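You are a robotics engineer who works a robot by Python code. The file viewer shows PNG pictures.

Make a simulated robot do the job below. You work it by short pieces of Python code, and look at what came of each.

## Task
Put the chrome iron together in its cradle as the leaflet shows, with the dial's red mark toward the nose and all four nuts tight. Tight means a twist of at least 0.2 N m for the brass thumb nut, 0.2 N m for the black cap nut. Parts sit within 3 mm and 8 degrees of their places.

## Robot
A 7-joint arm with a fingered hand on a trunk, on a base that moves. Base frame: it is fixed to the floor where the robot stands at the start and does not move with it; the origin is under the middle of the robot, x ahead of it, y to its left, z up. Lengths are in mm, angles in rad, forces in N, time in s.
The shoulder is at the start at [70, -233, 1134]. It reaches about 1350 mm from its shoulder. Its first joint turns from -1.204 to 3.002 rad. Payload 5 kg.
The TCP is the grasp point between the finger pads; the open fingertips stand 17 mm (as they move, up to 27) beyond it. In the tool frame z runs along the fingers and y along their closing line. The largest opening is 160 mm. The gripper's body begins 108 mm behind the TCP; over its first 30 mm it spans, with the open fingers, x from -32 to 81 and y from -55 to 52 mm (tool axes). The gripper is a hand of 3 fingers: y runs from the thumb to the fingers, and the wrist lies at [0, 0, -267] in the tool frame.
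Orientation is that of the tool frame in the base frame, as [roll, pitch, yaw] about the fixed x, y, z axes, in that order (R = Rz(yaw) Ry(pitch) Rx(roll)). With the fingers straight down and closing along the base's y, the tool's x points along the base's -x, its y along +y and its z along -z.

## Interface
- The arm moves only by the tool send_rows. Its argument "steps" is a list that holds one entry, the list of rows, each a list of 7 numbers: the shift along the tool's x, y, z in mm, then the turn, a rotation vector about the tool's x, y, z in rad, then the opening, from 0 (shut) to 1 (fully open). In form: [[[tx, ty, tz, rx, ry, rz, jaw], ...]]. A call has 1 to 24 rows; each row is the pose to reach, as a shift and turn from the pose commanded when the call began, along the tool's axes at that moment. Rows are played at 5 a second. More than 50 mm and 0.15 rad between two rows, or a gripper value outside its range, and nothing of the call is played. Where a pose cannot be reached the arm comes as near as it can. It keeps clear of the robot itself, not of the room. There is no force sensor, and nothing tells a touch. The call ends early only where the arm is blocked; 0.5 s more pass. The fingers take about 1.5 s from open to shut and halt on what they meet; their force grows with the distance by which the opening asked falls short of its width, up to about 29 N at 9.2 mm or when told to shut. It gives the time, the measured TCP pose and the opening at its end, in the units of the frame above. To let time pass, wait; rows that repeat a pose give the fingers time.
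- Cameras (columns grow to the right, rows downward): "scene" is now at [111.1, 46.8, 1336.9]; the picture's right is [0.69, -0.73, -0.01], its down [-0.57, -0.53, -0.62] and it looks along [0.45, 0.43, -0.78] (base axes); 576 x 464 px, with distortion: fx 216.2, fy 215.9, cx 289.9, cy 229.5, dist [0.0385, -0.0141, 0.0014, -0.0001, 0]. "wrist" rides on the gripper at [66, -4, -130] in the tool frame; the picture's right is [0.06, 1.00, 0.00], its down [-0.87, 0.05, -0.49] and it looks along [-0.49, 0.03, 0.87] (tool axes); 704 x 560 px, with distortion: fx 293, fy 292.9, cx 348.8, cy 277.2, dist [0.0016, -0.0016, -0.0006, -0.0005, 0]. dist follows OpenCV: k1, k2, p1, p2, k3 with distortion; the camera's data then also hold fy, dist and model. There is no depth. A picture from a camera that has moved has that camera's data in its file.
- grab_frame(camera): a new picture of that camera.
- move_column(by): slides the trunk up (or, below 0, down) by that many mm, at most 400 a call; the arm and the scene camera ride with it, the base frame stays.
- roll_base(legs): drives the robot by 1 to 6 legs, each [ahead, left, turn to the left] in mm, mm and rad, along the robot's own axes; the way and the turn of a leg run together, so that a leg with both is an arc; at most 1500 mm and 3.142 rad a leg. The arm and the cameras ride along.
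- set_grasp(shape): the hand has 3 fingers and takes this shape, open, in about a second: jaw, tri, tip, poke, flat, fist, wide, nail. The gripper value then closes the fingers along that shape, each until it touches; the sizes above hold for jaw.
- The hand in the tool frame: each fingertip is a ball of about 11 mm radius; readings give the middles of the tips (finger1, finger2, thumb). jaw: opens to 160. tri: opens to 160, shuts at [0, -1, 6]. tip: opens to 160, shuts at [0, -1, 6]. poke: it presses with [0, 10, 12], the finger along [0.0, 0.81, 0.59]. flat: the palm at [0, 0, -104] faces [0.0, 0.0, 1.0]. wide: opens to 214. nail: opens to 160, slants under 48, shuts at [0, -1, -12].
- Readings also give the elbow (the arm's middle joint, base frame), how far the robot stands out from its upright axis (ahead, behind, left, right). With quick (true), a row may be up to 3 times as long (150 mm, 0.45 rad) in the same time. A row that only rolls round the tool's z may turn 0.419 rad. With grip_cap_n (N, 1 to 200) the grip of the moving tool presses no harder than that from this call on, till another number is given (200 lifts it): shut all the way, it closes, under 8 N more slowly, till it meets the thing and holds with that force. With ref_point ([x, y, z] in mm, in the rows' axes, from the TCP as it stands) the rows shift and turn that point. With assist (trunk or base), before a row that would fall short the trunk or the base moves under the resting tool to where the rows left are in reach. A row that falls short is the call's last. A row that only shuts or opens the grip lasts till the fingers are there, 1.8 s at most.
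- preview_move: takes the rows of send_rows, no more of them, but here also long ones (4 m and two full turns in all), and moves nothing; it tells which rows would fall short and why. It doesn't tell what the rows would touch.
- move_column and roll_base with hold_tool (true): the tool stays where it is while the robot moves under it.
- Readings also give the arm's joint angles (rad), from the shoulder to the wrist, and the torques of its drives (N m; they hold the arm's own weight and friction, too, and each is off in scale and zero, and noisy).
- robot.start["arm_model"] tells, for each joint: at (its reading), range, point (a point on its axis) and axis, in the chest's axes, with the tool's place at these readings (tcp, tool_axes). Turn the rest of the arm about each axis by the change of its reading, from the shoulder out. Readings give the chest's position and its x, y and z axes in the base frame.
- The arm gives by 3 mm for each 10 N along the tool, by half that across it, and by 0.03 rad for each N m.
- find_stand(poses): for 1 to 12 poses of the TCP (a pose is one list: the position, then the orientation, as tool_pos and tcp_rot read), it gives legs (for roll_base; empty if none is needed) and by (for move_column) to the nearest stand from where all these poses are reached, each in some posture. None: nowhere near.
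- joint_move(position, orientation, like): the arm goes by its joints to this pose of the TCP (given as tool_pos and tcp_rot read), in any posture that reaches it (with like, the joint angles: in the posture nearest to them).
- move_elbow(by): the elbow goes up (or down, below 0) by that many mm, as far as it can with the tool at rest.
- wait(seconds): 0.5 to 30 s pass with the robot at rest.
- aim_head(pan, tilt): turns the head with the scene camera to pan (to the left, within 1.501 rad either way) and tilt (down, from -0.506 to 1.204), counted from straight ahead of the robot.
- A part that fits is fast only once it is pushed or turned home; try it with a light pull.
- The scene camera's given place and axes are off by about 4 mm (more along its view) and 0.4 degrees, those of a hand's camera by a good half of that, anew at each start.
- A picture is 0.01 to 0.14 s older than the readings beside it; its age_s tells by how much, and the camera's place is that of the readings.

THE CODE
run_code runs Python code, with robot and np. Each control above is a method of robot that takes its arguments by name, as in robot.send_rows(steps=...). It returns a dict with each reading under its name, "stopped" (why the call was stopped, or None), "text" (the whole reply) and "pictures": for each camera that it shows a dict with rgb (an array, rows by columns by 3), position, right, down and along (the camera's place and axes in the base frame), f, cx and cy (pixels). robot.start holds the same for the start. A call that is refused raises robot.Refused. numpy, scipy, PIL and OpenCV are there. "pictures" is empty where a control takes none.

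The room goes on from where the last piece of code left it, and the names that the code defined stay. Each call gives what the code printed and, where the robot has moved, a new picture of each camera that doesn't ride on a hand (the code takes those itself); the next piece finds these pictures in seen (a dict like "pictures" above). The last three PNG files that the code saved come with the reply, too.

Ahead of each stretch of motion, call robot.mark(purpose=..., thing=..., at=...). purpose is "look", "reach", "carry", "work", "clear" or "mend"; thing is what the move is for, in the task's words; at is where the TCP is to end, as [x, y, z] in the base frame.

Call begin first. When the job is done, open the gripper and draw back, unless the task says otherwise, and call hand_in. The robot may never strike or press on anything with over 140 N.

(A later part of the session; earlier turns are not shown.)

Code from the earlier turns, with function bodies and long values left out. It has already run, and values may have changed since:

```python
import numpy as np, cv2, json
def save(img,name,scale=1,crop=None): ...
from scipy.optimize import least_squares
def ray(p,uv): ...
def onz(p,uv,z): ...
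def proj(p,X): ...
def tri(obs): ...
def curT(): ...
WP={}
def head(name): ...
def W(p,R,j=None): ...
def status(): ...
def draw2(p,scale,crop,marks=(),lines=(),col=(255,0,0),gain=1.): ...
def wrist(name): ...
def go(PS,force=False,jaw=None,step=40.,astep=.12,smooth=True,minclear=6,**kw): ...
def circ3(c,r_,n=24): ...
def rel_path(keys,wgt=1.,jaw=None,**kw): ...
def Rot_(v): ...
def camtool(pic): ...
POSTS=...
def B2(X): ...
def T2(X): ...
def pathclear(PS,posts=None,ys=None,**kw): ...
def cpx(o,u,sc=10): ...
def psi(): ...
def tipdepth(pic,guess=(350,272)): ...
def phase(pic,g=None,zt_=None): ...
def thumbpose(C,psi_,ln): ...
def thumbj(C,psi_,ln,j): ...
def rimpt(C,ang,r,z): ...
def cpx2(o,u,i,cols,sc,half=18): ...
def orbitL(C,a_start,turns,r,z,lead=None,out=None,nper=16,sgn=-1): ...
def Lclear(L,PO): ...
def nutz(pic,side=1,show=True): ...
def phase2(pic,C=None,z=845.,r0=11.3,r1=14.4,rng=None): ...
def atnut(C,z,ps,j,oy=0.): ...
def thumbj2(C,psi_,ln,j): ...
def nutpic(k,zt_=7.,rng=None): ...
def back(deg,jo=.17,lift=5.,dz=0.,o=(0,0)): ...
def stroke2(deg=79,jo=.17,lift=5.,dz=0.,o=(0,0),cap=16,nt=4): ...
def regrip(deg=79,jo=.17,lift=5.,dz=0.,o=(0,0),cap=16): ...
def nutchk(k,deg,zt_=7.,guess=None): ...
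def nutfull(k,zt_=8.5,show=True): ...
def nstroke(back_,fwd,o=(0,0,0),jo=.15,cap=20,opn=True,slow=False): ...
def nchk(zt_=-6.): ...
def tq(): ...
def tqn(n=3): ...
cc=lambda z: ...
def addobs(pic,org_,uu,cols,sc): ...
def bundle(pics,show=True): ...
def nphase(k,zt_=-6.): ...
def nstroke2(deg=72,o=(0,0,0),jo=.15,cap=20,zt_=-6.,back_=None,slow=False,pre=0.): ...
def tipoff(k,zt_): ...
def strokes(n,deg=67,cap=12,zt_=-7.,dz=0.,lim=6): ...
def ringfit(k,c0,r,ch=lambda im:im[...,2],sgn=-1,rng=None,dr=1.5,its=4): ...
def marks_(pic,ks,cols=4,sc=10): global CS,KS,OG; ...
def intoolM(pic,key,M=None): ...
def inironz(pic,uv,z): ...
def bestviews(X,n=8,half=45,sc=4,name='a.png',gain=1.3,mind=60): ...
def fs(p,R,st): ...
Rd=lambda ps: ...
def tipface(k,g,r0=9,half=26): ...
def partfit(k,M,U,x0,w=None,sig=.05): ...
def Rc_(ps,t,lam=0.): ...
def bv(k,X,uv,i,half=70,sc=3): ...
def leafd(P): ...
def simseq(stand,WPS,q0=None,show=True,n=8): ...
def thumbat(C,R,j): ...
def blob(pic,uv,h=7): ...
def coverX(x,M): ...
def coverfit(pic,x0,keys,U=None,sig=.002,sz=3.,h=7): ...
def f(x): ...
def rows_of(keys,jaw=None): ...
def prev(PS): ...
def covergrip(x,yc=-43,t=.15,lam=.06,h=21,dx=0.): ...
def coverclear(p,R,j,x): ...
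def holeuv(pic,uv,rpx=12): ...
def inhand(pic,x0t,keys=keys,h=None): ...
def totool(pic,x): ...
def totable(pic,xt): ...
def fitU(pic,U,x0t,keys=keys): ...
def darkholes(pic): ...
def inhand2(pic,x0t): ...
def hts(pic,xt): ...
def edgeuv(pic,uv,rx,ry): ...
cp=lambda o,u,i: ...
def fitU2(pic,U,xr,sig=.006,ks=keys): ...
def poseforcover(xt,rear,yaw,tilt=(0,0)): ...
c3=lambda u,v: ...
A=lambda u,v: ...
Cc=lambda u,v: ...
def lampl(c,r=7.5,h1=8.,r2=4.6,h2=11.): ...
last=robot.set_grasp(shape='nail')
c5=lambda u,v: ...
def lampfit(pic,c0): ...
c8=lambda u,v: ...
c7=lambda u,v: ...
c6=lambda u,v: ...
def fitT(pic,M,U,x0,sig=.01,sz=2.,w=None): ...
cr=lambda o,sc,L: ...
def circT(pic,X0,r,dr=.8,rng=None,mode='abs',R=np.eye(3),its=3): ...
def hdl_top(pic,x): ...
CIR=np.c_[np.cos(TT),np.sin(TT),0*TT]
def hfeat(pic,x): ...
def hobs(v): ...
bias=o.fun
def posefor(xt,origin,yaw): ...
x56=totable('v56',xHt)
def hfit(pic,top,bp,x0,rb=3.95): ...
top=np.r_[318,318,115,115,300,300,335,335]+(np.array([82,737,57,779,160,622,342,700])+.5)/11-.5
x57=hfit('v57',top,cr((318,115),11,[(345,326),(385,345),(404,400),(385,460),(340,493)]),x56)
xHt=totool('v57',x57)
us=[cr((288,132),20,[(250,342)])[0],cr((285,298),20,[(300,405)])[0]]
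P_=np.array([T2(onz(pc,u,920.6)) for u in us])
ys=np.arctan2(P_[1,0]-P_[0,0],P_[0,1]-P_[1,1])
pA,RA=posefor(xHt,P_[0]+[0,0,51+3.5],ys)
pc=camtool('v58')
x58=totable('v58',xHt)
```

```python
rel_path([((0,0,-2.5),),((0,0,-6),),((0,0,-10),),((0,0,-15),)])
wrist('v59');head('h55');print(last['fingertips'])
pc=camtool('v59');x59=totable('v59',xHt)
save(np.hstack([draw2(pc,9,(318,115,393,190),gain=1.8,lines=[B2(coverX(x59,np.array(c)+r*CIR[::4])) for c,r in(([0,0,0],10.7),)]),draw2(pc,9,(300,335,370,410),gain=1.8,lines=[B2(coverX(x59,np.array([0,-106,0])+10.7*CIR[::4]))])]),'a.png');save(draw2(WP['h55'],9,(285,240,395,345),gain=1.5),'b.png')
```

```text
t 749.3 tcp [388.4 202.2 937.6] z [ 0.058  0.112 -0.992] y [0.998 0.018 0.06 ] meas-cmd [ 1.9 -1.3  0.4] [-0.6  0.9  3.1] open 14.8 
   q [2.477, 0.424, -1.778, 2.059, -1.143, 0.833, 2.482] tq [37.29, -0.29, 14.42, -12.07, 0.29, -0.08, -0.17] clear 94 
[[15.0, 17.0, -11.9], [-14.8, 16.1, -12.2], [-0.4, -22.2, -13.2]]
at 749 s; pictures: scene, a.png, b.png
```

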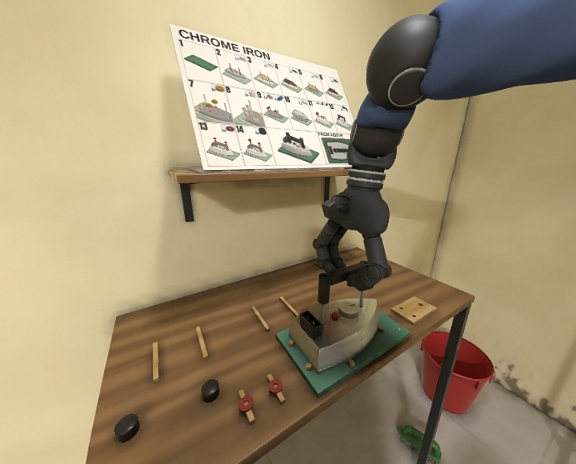

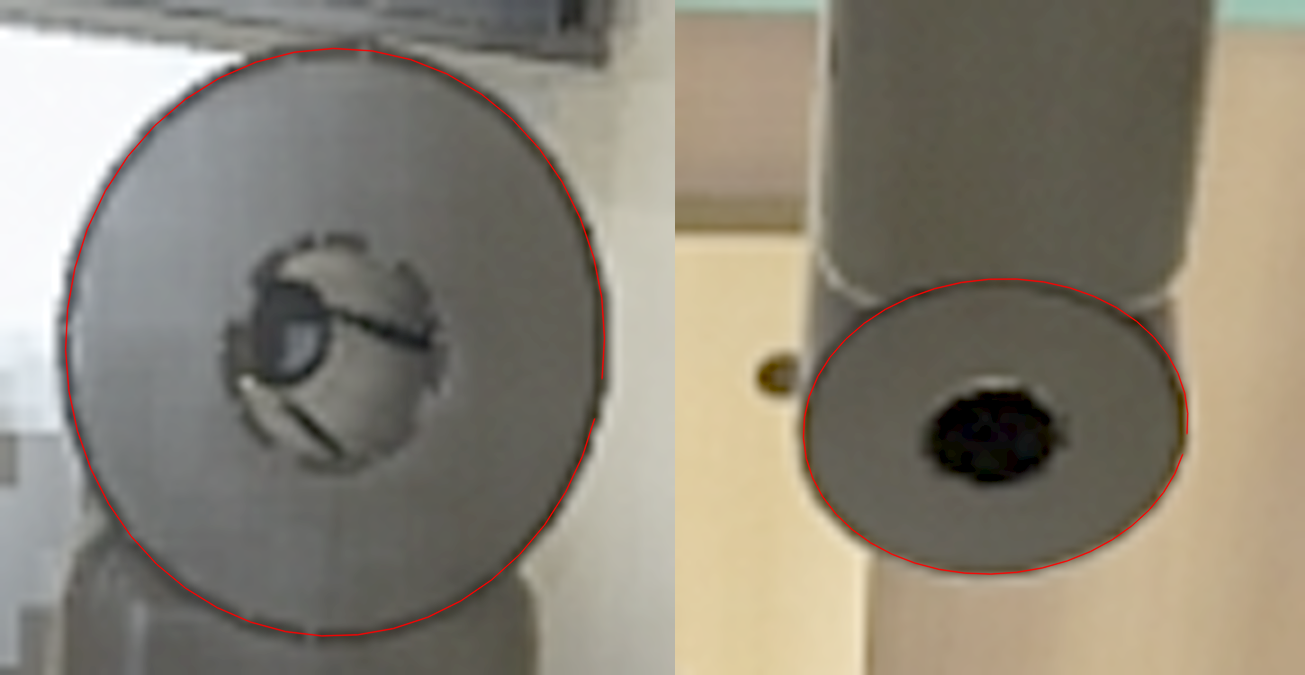

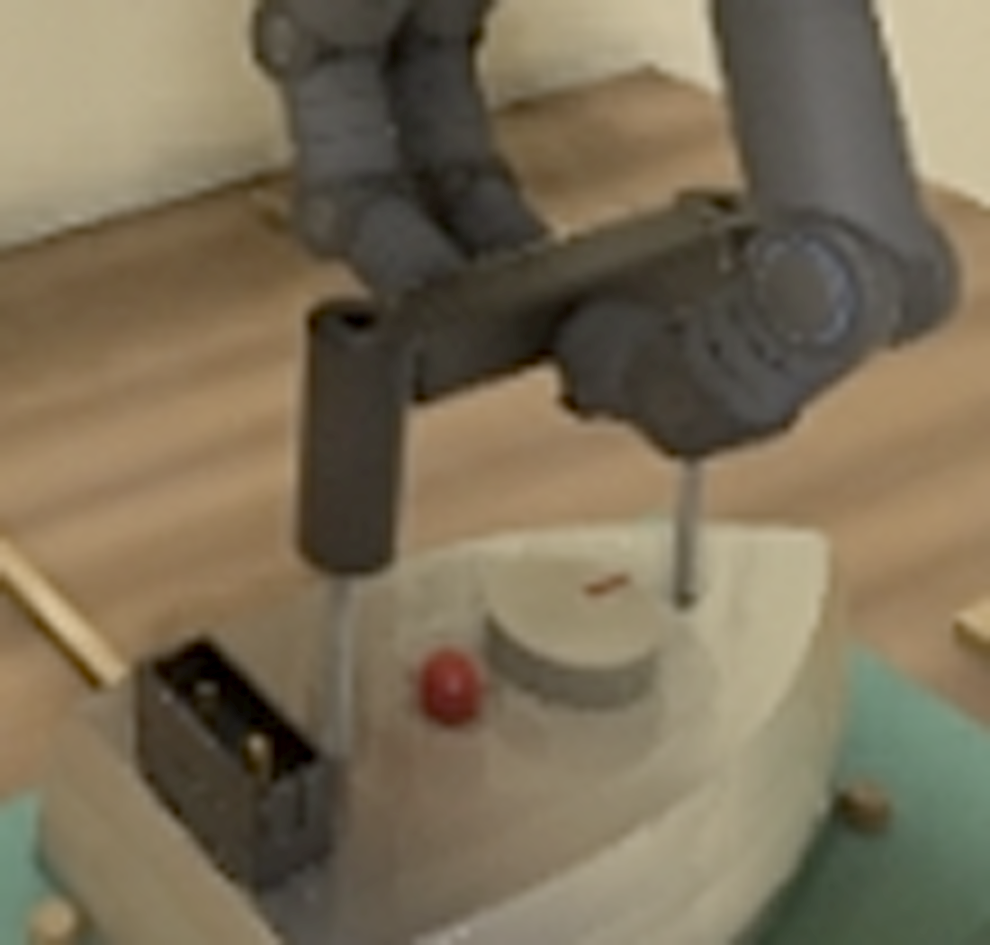

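```python
rel_path([((-.2,.1,-6),),((-.4,.2,-19),),((-.6,.3,-32),),((-.7,.3,-43),),((-.7,.3,-49.5),),((-.7,.3,-53.5),)],wgt=.5)
wrist('v60');head('h56');print(last['fingertips'])
pc=camtool('v60');x60=totable('v60',xHt);print(x60.round(3))
save(np.hstack([draw2(pc,9,(318,115,393,190),gain=1.8,lines=[B2(coverX(x60,np.array(c)+r*CIR[::4])) for c,r in(([0,0,0],10.7),)]),draw2(pc,9,(300,345,370,420),gain=1.8,lines=[B2(coverX(x60,np.array([0,-106,0])+10.7*CIR[::4]))])]),'a.png');save(draw2(WP['h56'],9,(285,250,395,355),gain=1.5),'b.png')
```

```text
t 750.8 tcp [386.6 204.5 884.9] z [ 0.059  0.112 -0.992] y [0.998 0.017 0.061] meas-cmd [0.9 0.6 1.2] [-0.6 -0.2  2. ] open 15.0 
   q [2.414, 0.428, -1.787, 2.122, -1.108, 0.742, 2.531] tq [37.5, 0.03, 14.96, -9.01, 0.15, 0.26, -0.2] clear 111 
[[15.0, 17.0, -11.9], [-14.8, 16.1, -12.2], [-0.4, -22.2, -13.2]]
[383.62  254.079 910.053   0.008  -0.002  -0.001]
at 751 s; pictures: scene, a.png, b.png
```

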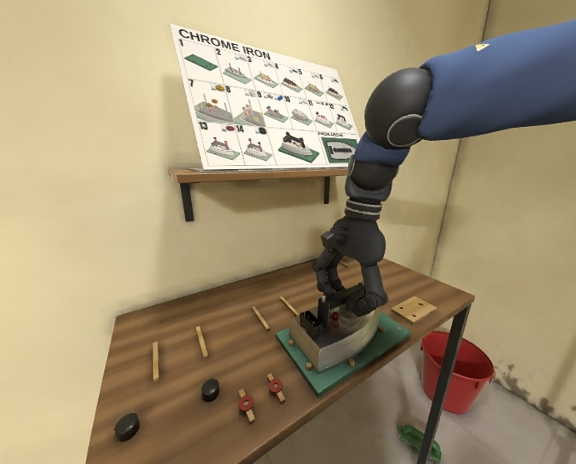

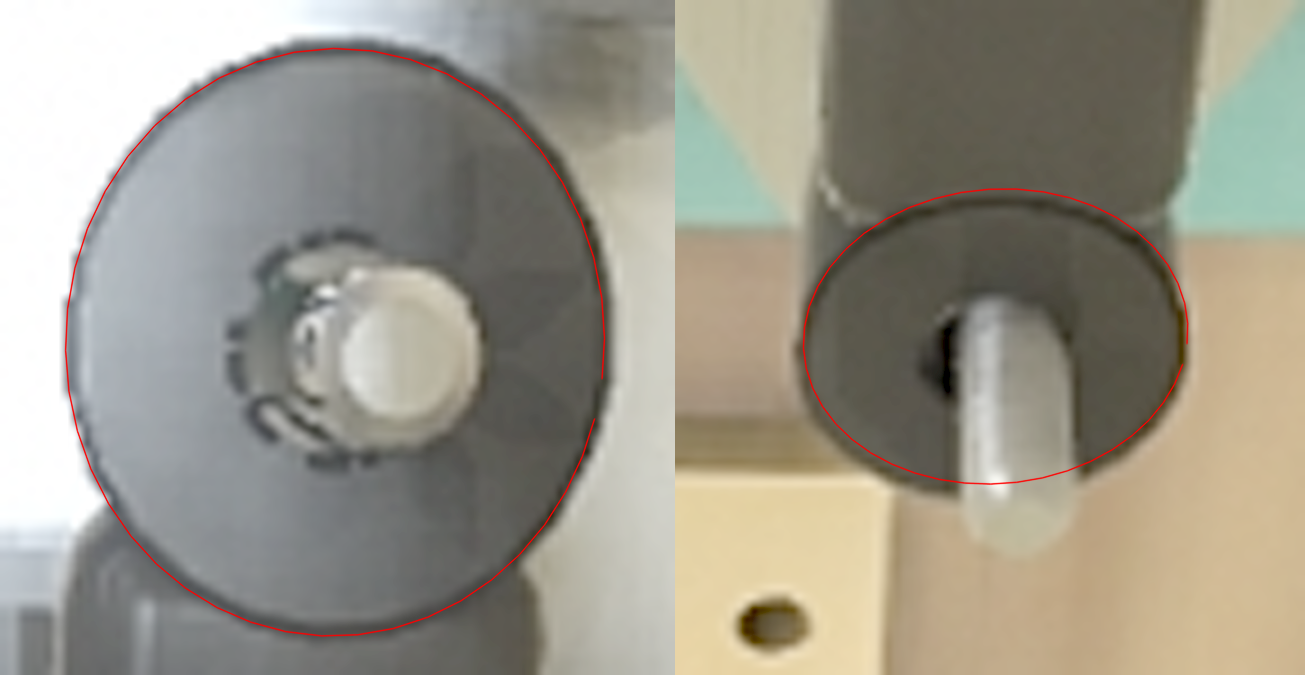

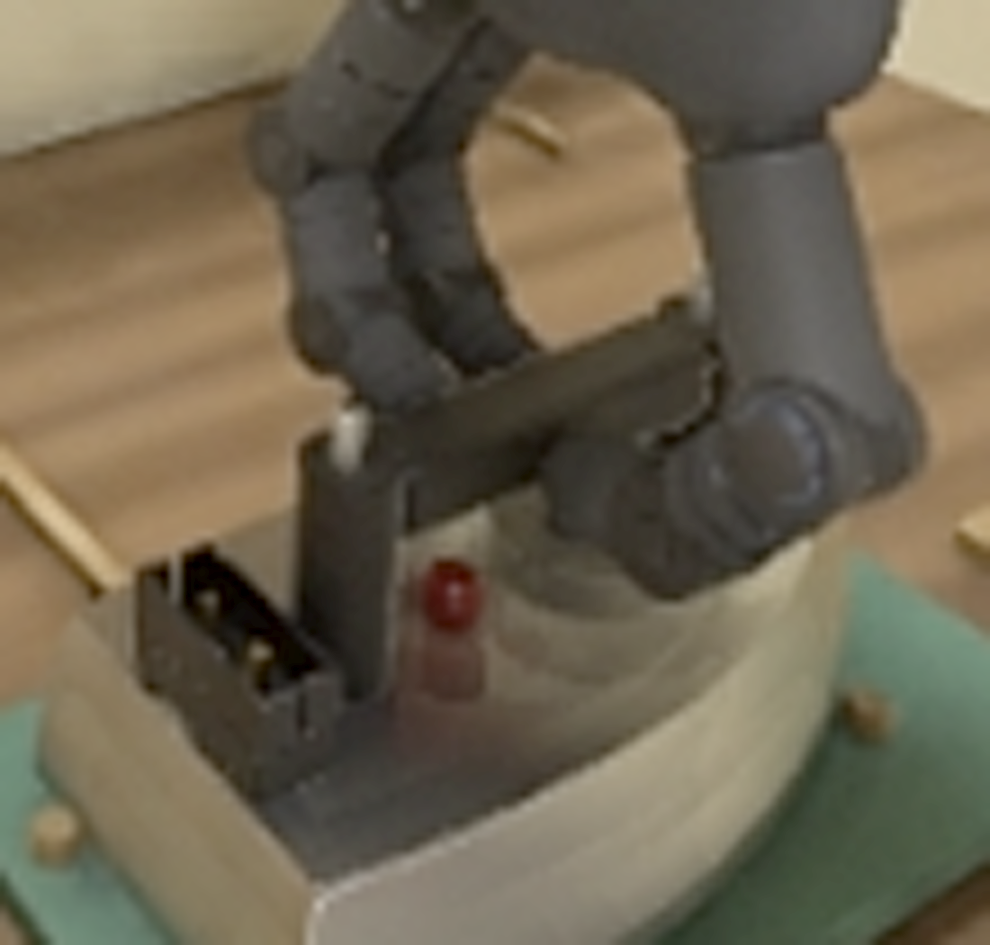

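```python
robot.mark(purpose='clear',thing='handle',at=B2([386,208,930]).tolist())
rel_path([((.6,-.2,1),),((.6,-.2,1.6),None,None,.16),((.6,-.2,2),None,None,.23),((.6,0,10),None,None,.25),((0,1,28),None,None,.25),((0,2,44),None,None,.25)],grip_cap_n=200)
wrist('v61')
save(draw2(camtool('v61'),3,(240,60,460,400),gain=1.5),'a.png')
bestviews(np.array([358,395,808]),n=8,half=75,sc=2,name='b.png')
print(status())
```

```text
t 754.1 tcp [387.1 204.8 927. ] z [ 0.059  0.112 -0.992] y [0.998 0.017 0.061] meas-cmd [ 1.4 -1.1 -0.7] [-0.7 -0.3  2. ] open 38.1 
   q [2.463, 0.426, -1.775, 2.073, -1.138, 0.815, 2.496] tq [36.48, -0.23, 14.57, -11.36, 0.38, -0.02, -0.12] clear 100 
[('n9', 125), ('n10', 125), ('n8', 129), ('n3', 147), ('n2', 151), ('n11', 151), ('n5', 152), ('n7', 153)]
t 754.1 tcp [387.1 204.8 927. ] z [ 0.059  0.112 -0.992] y [0.998 0.017 0.061] meas-cmd [ 1.4 -1.1 -0.7] [-0.7 -0.3  2. ] open 38.1 
   q [2.463, 0.426, -1.775, 2.073, -1.138, 0.815, 2.496] tq [36.48, -0.23, 14.57, -11.36, 0.38, -0.02, -0.12] clear 100 
None
at 754 s; pictures: scene, a.png, b.png
```

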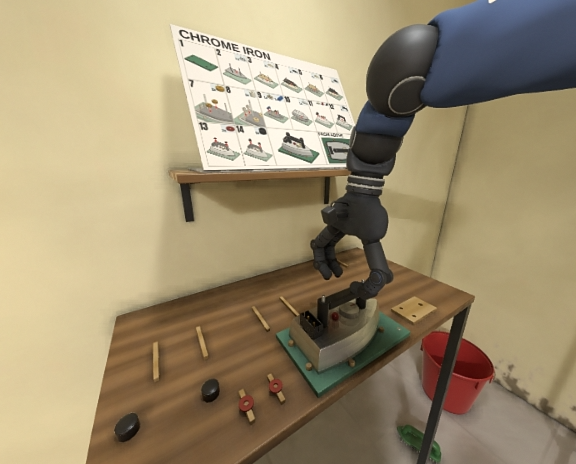

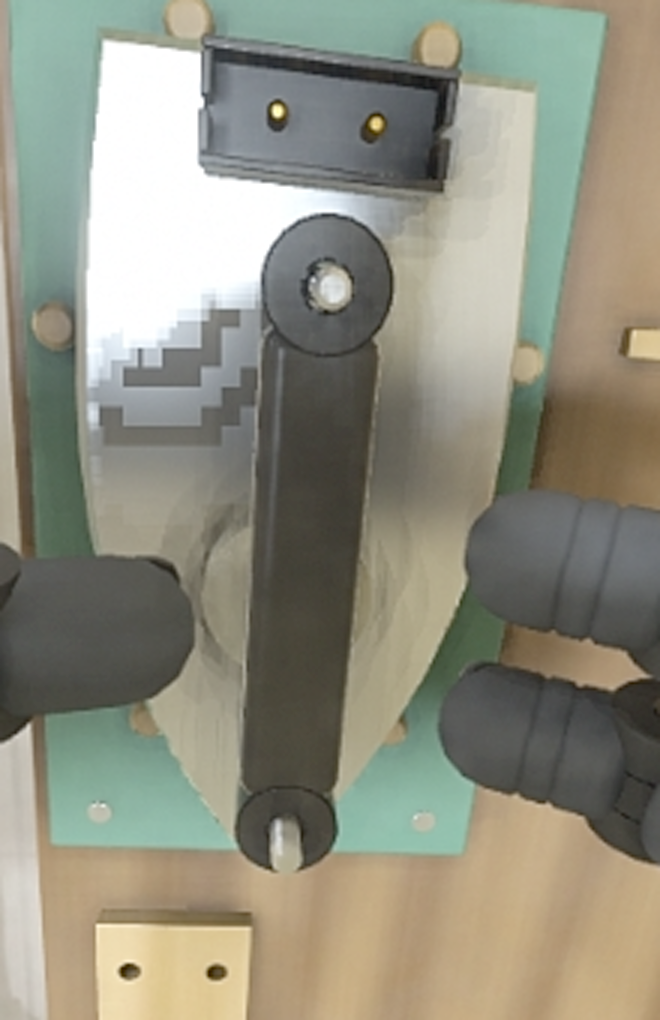

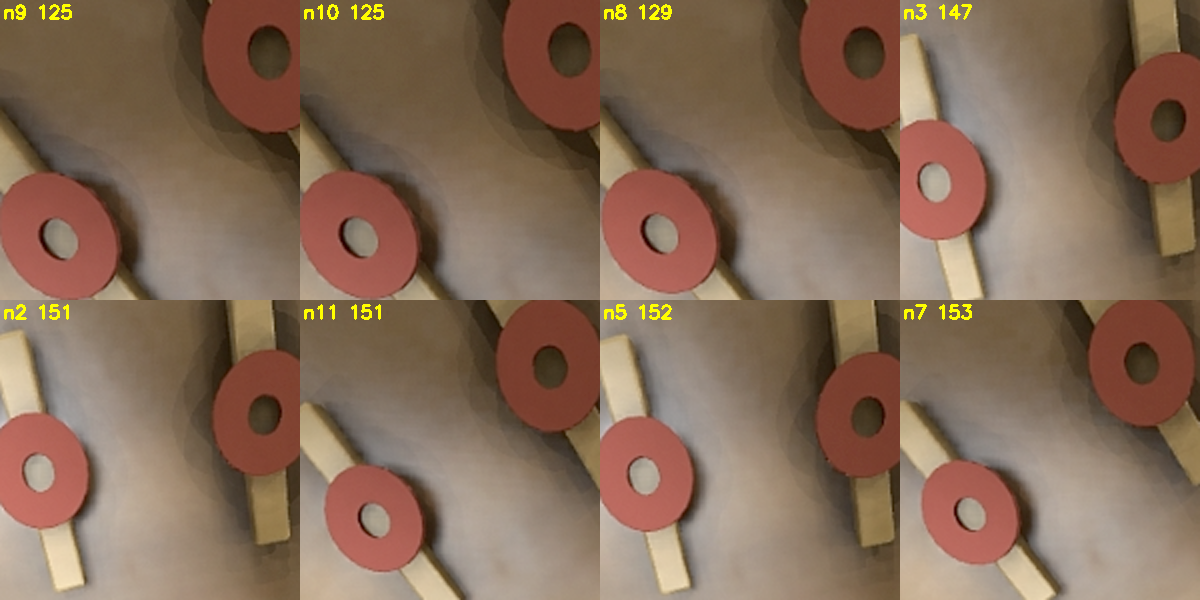

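```python
robot.mark(purpose='reach',thing='red washer',at=B2([357,370,808]).tolist())
POSTS.pop('hpost1',None);POSTS.pop('hpost2',None)
for k in('sfar','snear','tfar','tnear','pin1','pin2','thermo'): POSTS.pop(k,None)
POSTS.update({'rear':(384,254,922,3),'front':(383.3,148,922,3),'plugn':(371,282,882,14),'plugf':(396,282,882,14),'postr':(384,254,910,11),'postf':(383.3,148,910,11)})
S=[W((383,245,936),Rc_(3,-.06,.04),.24),W((366,335,915),Rc_(9,0,0),.2),W((358,369,870),Rd(12),.19),W((357.5,370,838),Rd(12),.19)]
pathclear(S,ys=(28,28,29))
go(S);wrist('v62');print(last['fingertips'])
save(draw2(camtool('v62'),5,(240,90,480,330),gain=1.3),'a.png')
```

```text
{'rear': (24.3, 18, 1), 'postr': (29.8, 18, 2)}
rows 7 err 0.0 clear min 98 end 110 q end [ 2.43  0.18 -1.61  2.27 -1.03  0.69  2.78] | every row is in reach
rows 7 err 0.0 clear min 98 end 110 q end [ 2.43  0.18 -1.61  2.27 -1.03  0.69  2.78] | every row is in reach
t 756.0 tcp [358.5 371.6 838.9] z [ 0.004  0.001 -1.   ] y [0.979 0.205 0.005] meas-cmd [2.1 0.5 0.2] [ 0.1 -4.6 -0.7] open 30.5 
   q [2.428, 0.18, -1.611, 2.274, -1.031, 0.686, 2.787] tq [32.71, 8.17, 13.01, -10.2, -0.1, -0.01, -0.15] clear 111 
[[15.3, 25.6, -11.3], [-15.2, 25.9, -11.8], [-0.3, -27.3, -12.9]]
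at 756 s; pictures: scene, a.png
```

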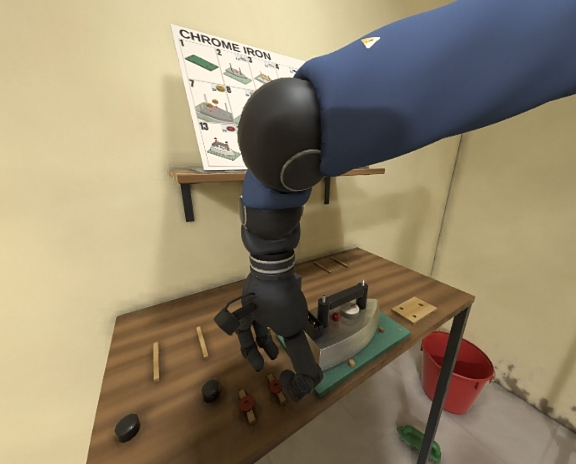

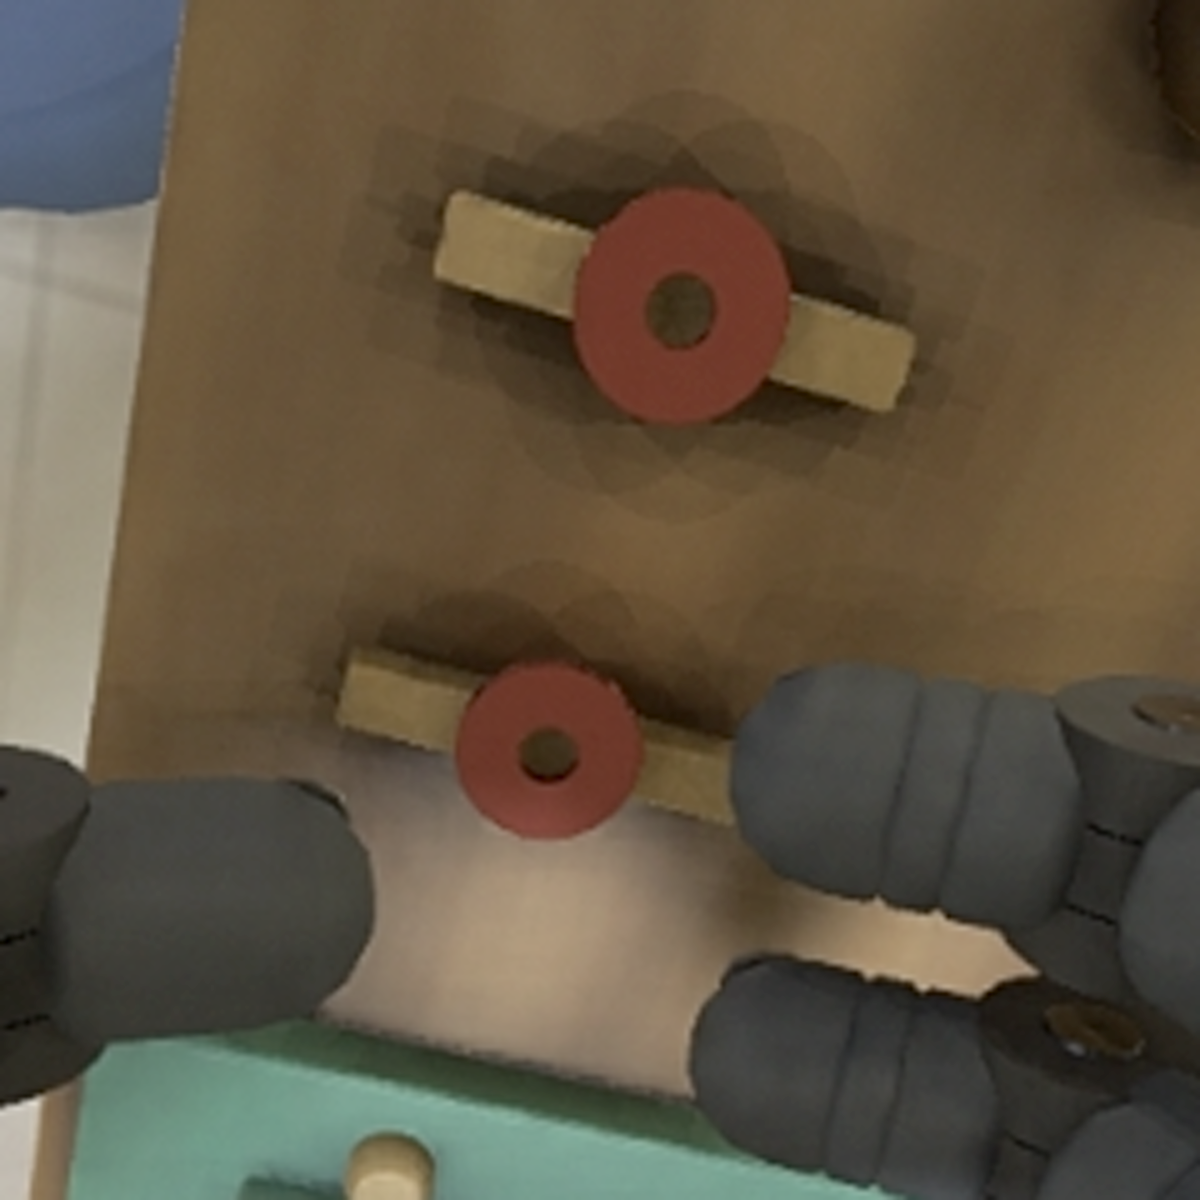

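```python
import inspect
print(status())
```

```text
t 756.0 tcp [358.5 371.6 838.9] z [ 0.004  0.001 -1.   ] y [0.979 0.205 0.005] meas-cmd [2.1 0.5 0.2] [ 0.1 -4.6 -0.7] open 30.5 
   q [2.428, 0.18, -1.611, 2.274, -1.031, 0.686, 2.787] tq [32.71, 8.17, 13.01, -10.2, -0.1, -0.01, -0.15] clear 111 
None
at 756 s; pictures: none, as the robot has not moved
```

```python
p=WP['v62']
save(cv2.resize(p['rgb'],None,fx=1.5,fy=1.5,interpolation=cv2.INTER_CUBIC),'a.png') if False else None
from PIL import Image
Image.fromarray(cv2.resize(p['rgb'],None,fx=1.6,fy=1.6,interpolation=cv2.INTER_CUBIC)).save('a.png')
Image.fromarray(draw2(p,6,(260,110,440,300))).save('b.png')
```

```text
at 756 s; pictures: a.png, b.png
```

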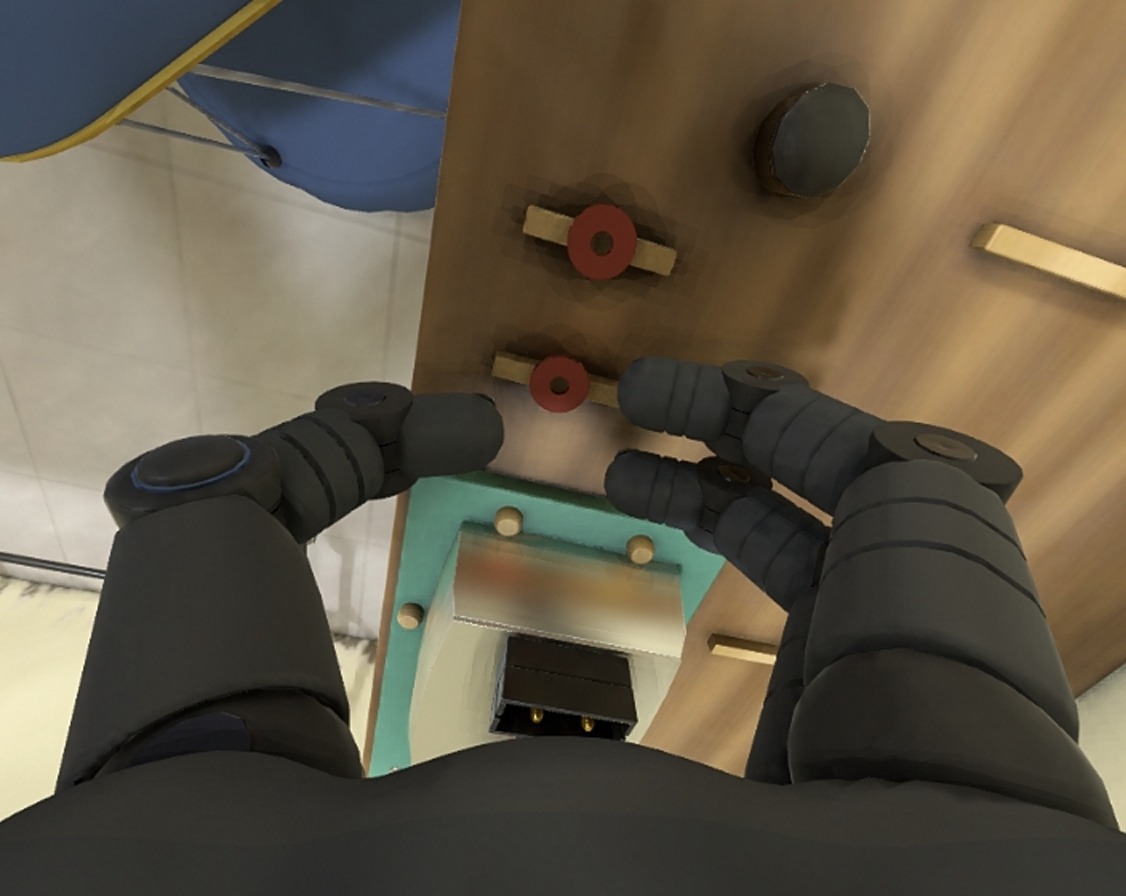

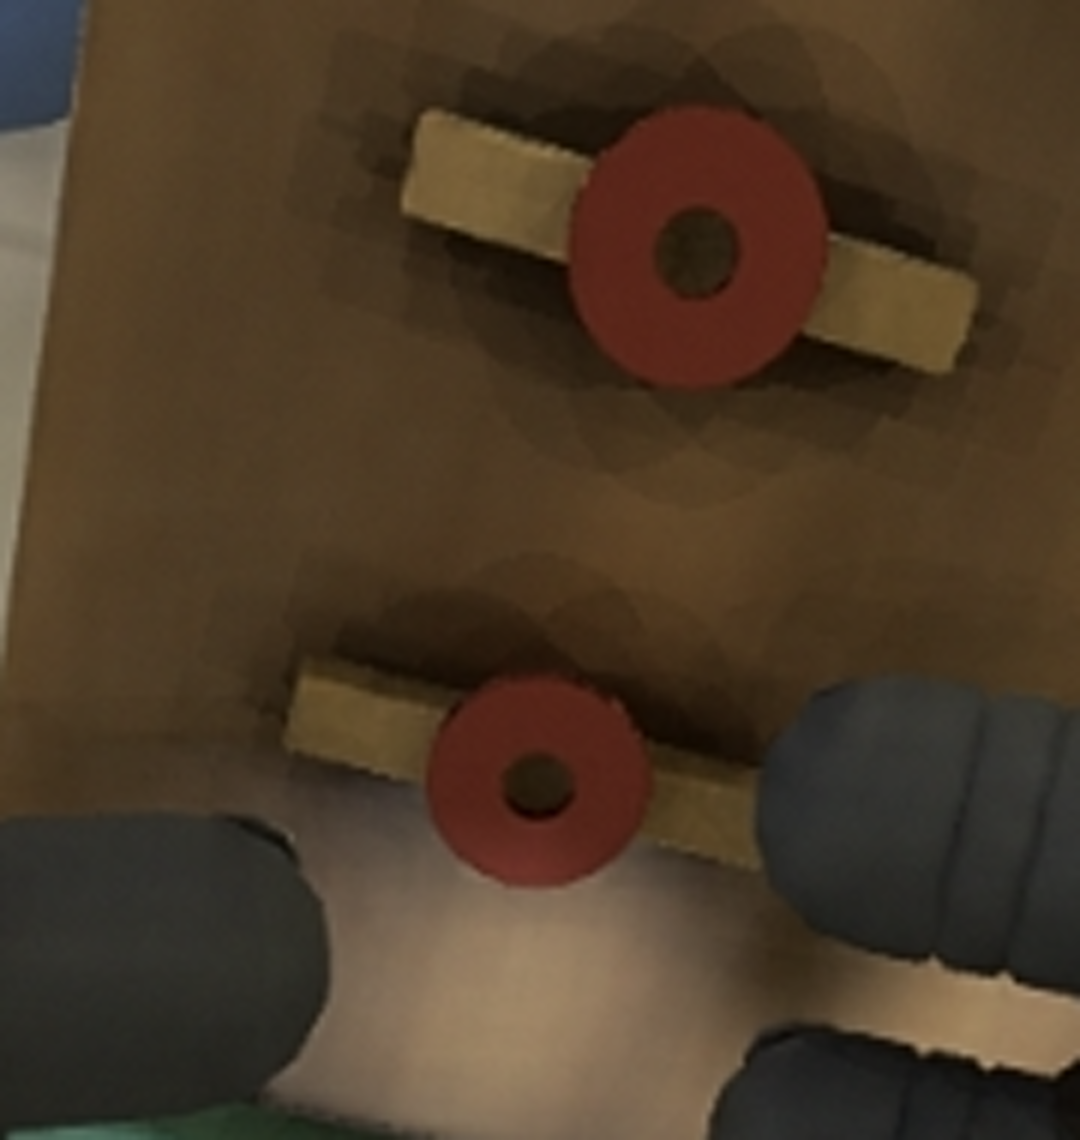

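```python
for nm,uv in (('near',(260+538/6,110+781/6)),('far',(260+698/6,110+247/6))):
    for z in (806,808,810,812):
        X=T2(onz(camtool('v62'),uv,z))
        print(nm,z,X.round(1),circT('v62',X,11,dr=1,mode=(-1,1,0)))
```

```text
near 806 [360.5 369.4 806. ] (array([360.288, 369.258, 806.   ]), np.float64(11.37), 0.08)
near 808 [360.3 370.2 808. ] (array([360.053, 370.054, 808.   ]), np.float64(11.23), 0.07)
near 810 [360.1 371.  810. ] (array([359.818, 370.85 , 810.   ]), np.float64(11.1), 0.07)
near 812 [359.8 371.8 812. ] (array([359.584, 371.646, 812.   ]), np.float64(10.96), 0.07)
far 806 [360.5 421.  806. ] (array([360.204, 420.689, 806.   ]), np.float64(11.35), 0.05)
far 808 [360.2 421.2 808. ] (array([359.97 , 420.862, 808.   ]), np.float64(11.22), 0.05)
far 810 [360.  421.3 810. ] (array([359.737, 421.034, 810.   ]), np.float64(11.08), 0.05)
far 812 [359.8 421.5 812. ] (array([359.503, 421.207, 812.   ]), np.float64(10.94), 0.05)
at 756 s; pictures: none, as the robot has not moved
```

```python
bestviews([360,371,810],n=12,half=35,sc=5,name='a.png')
bestviews([360,421,810],n=12,half=35,sc=5,name='b.png')
```

```text
[('n9', 130), ('n10', 130), ('n8', 133), ('n3', 146), ('n2', 150), ('n5', 151), ('n11', 155), ('n7', 156), ('n6', 161), ('v62', 170), ('n1', 171), ('c13', 175)]
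[('n9', 121), ('n10', 121), ('n8', 124), ('n11', 147), ('n3', 147), ('n7', 148), ('n5', 152), ('n2', 152), ('v62', 159), ('n6', 162), ('n1', 172), ('b4', 177)]
at 756 s; pictures: a.png, b.png
```

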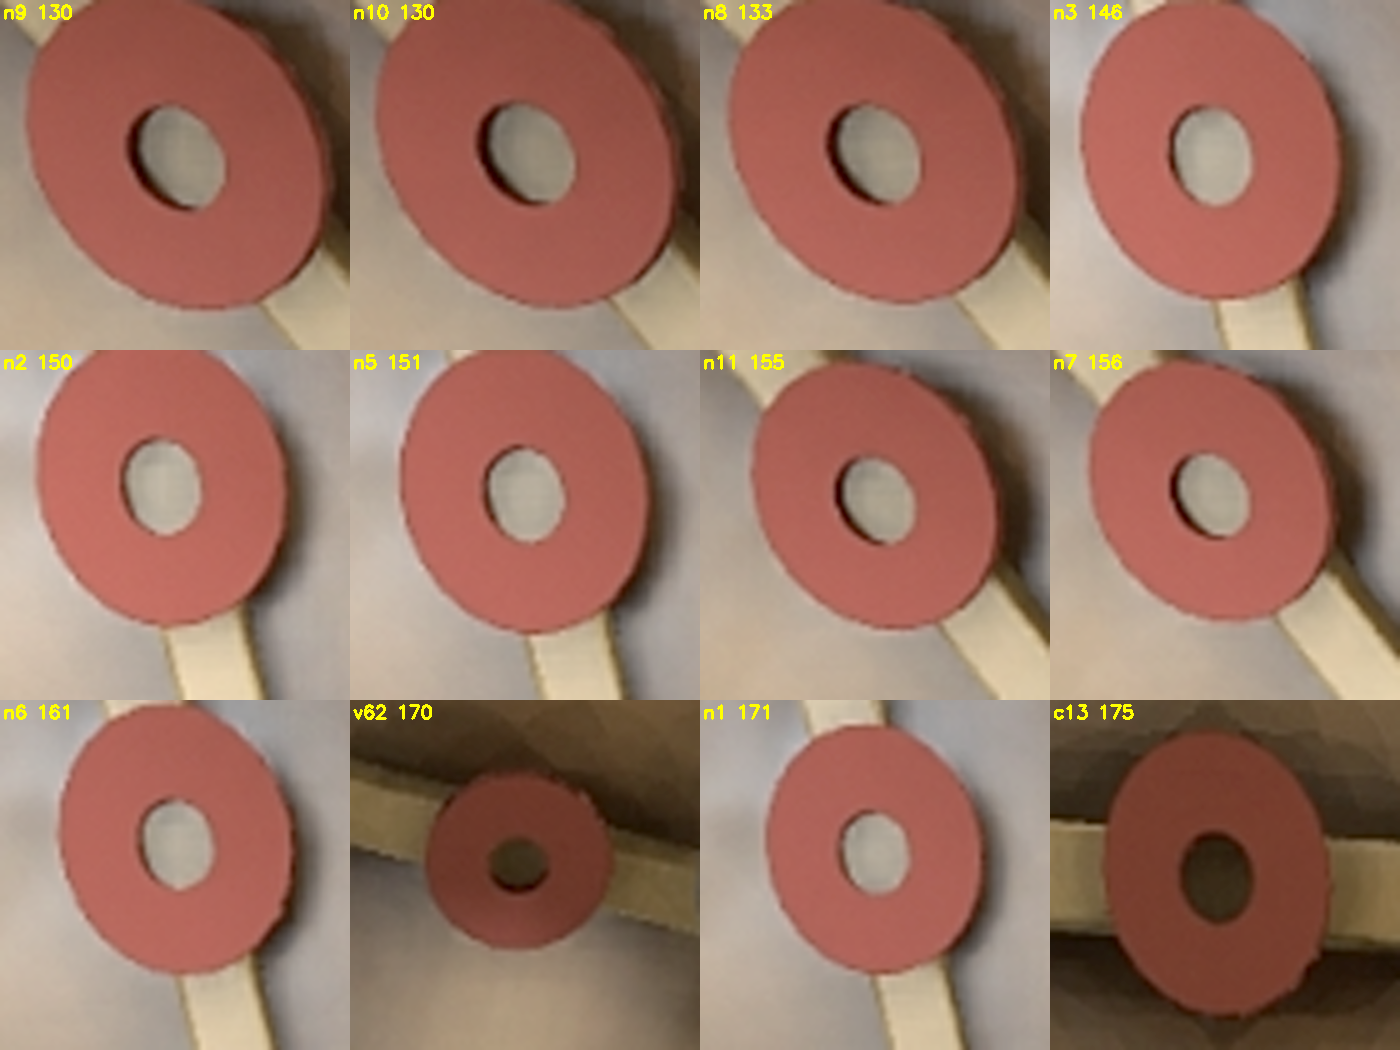

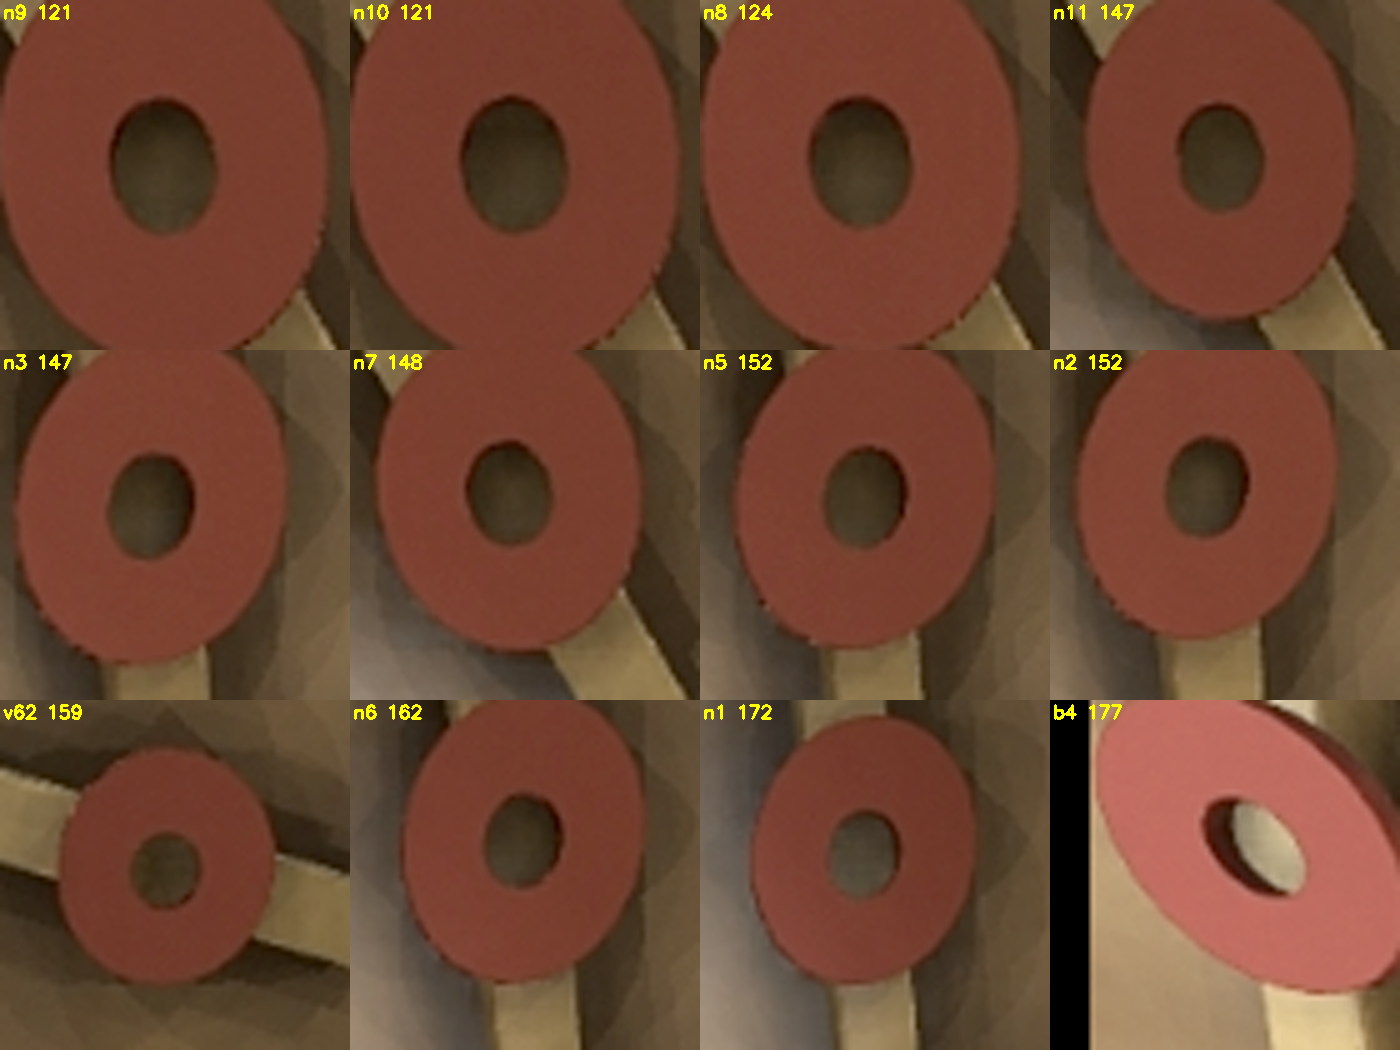

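```python
def washfit(pic,X0,z):
    p=camtool(pic);im=WP[pic]['rgb'].astype(float)
    red=(im[...,0]-im[...,1])/(im.sum(2)+30)
    m=(red>0.13).astype(np.uint8)
    n,lab,st,ce=cv2.connectedComponentsWithStats(m)
    uv=proj(p,B2(X0));i=min([k for k in range(1,n) if st[k,4]>200],key=lambda k:np.linalg.norm(ce[k]-uv))
    X=T2(onz(p,ce[i],z))
    return circT(pic,X,11.1,dr=.8,mode=(-1,1,0))
res={}
for nm,X0 in (('near',[360,371,810]),('far',[360,421,810])):
    obs=[]
    for k in ('n1','n2','n3','n5','n6','n7','n8','n9','n10','n11','c13','v62'):
        try:
            c,r,e=washfit(k,X0,810);print(nm,k,c.round(2),r,e,T2(camtool(k)['position']).round(0))
            if k[0]=='n':obs.append((camtool(k),proj(camtool(k),B2(c))))
        except Exception as ex: print(k,ex)
    X,e=tri(obs);print(T2(X))
p=camtool('b4');uv=proj(p,B2([360,421,810]));print(uv,T2(p['position']))
save(draw2(p,10,(uv[0]-55,uv[1]-45,uv[0]+55,uv[1]+45)),'a.png')
```

```text
near n1 [358.33 370.48 810.  ] 10.84 0.04 [366. 393. 983.]
near n2 [356.59 369.54 810.  ] 11.0 0.03 [365. 391. 963.]
near n3 [358.2  368.86 810.  ] 11.05 0.04 [368. 391. 958.]
near n5 [357.8 370.9 810. ] 10.93 0.03 [367. 393. 963.]
near n6 [357.5  371.39 810.  ] 10.97 0.04 [367. 394. 973.]
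near n7 [356.84 370.77 810.  ] 11.02 0.06 [378. 421. 960.]
near n8 [358.38 370.73 810.  ] 10.93 0.05 [379. 418. 936.]
near n9 [358.25 370.23 810.  ] 10.99 0.05 [379. 418. 933.]
near n10 [358.19 370.26 810.  ] 10.97 0.05 [379. 418. 933.]
near n11 [358.7  371.02 810.  ] 10.96 0.06 [380. 419. 959.]
near c13 [357.95 370.73 810.  ] 11.0 0.04 [379. 348. 987.]
near v62 [359.83 371.78 810.  ] 11.03 0.09 [341. 435. 971.]
[357.688 369.98  808.257]
far n1 [358.25 420.02 810.  ] 10.89 0.04 [366. 393. 983.]
far n2 [356.47 419.71 810.  ] 11.04 0.03 [365. 391. 963.]
far n3 [358.2  419.26 810.  ] 11.11 0.05 [368. 391. 958.]
far n5 [357.78 420.79 810.  ] 10.99 0.05 [367. 393. 963.]
far n6 [357.49 421.44 810.  ] 11.0 0.04 [367. 394. 973.]
far n7 [356.84 420.81 810.  ] 11.01 0.04 [378. 421. 960.]
far n8 [358.38 420.37 810.  ] 10.93 0.03 [379. 418. 936.]
far n9 [358.22 420.1  810.  ] 10.98 0.04 [379. 418. 933.]
far n10 [358.19 420.14 810.  ] 10.96 0.04 [379. 418. 933.]
far n11 [358.72 420.85 810.  ] 10.95 0.03 [380. 419. 959.]
far c13 [357.95 370.73 810.  ] 11.0 0.04 [379. 348. 987.]
far v62 [359.74 421.03 810.  ] 11.08 0.05 [341. 435. 971.]
[357.579 420.587 807.487]
[ 32.845 137.914] [310.108 536.39  938.896]
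at 756 s; pictures: a.png
```

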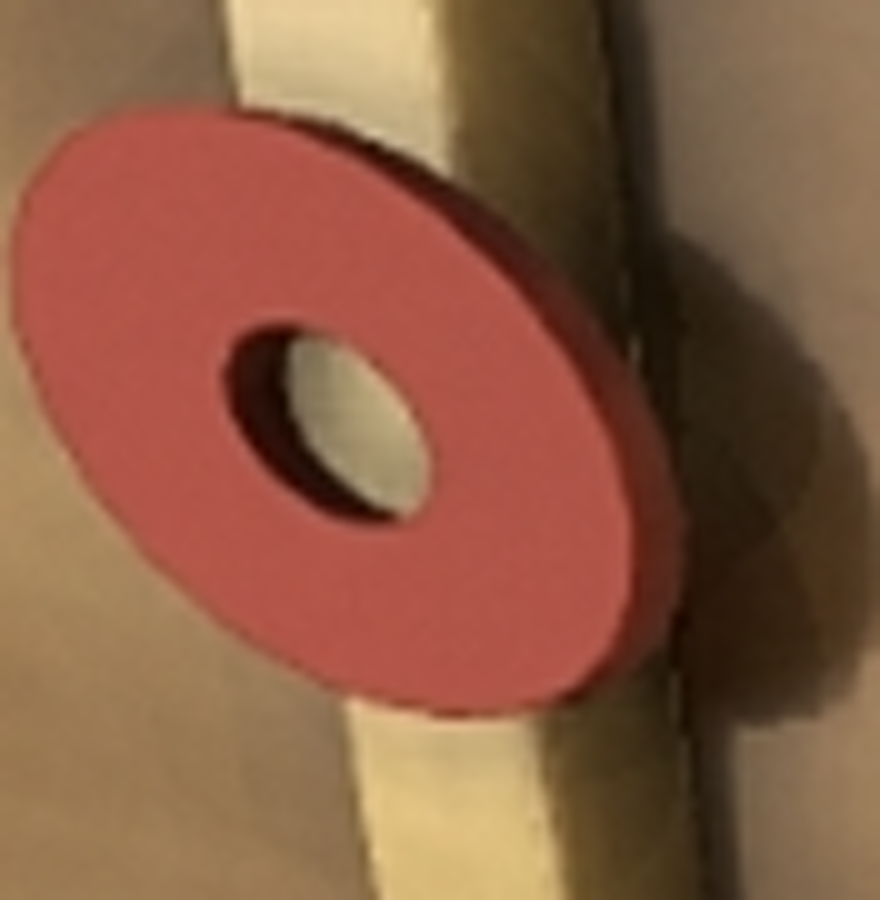

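```python
c,r,e=circT('b4',T2(onz(p,(uv[0]-55+32.5,uv[1]-45+42),810)),3.5,dr=.5,mode=(1,-1,0));print(c,r,e)
def circ(c,r,n=60): t=np.linspace(0,2*np.pi,n);return np.array(c)+r*np.c_[np.cos(t),np.sin(t),0*t]
L=[B2(circ(c,11)),B2(circ(c,3.6)),B2(circ(c-[0,0,2],11)),B2(circ(c-[0,0,2],3.6))]
for dl in (-4,4):
    L.append(B2(np.array([c+[-25,dl,-2],c+[25,dl,-2]])))
L.append(B2(np.array([c+[-25,4,-10],c+[25,4,-10]])))
save(draw2(p,10,(uv[0]-55,uv[1]-45,uv[0]+55,uv[1]+45),lines=L,col=(0,255,0)),'a.png')
p2=camtool('v62');L=[]
for X0 in ([360,371,811],[360,421,811]):
    c,r,e=washfit('v62',X0,811.1);print(c,r,e)
    L+=[B2(circ(c,11)),B2(circ(c,3.6))]
    L.append(B2(c+np.array([[-25,-4,-2],[25,-4,-2],[25,4,-2],[-25,4,-2],[-25,-4,-2]])))
    L.append(B2(c+np.array([[-25,4,-10],[25,4,-10]])))
save(draw2(p2,6,(260,110,440,300),lines=L,col=(0,255,0),gain=1.4),'b.png')
print(np.array(last['fingertips']))
```

```text
[361.746 412.601 810.   ] 3.47 0.11
[359.75  372.265 811.1  ] 11.03 0.11
[359.608 421.129 811.1  ] 11.0 0.05
[[ 15.3  25.6 -11.3]
 [-15.2  25.9 -11.8]
 [ -0.3 -27.3 -12.9]]
at 756 s; pictures: a.png, b.png
```

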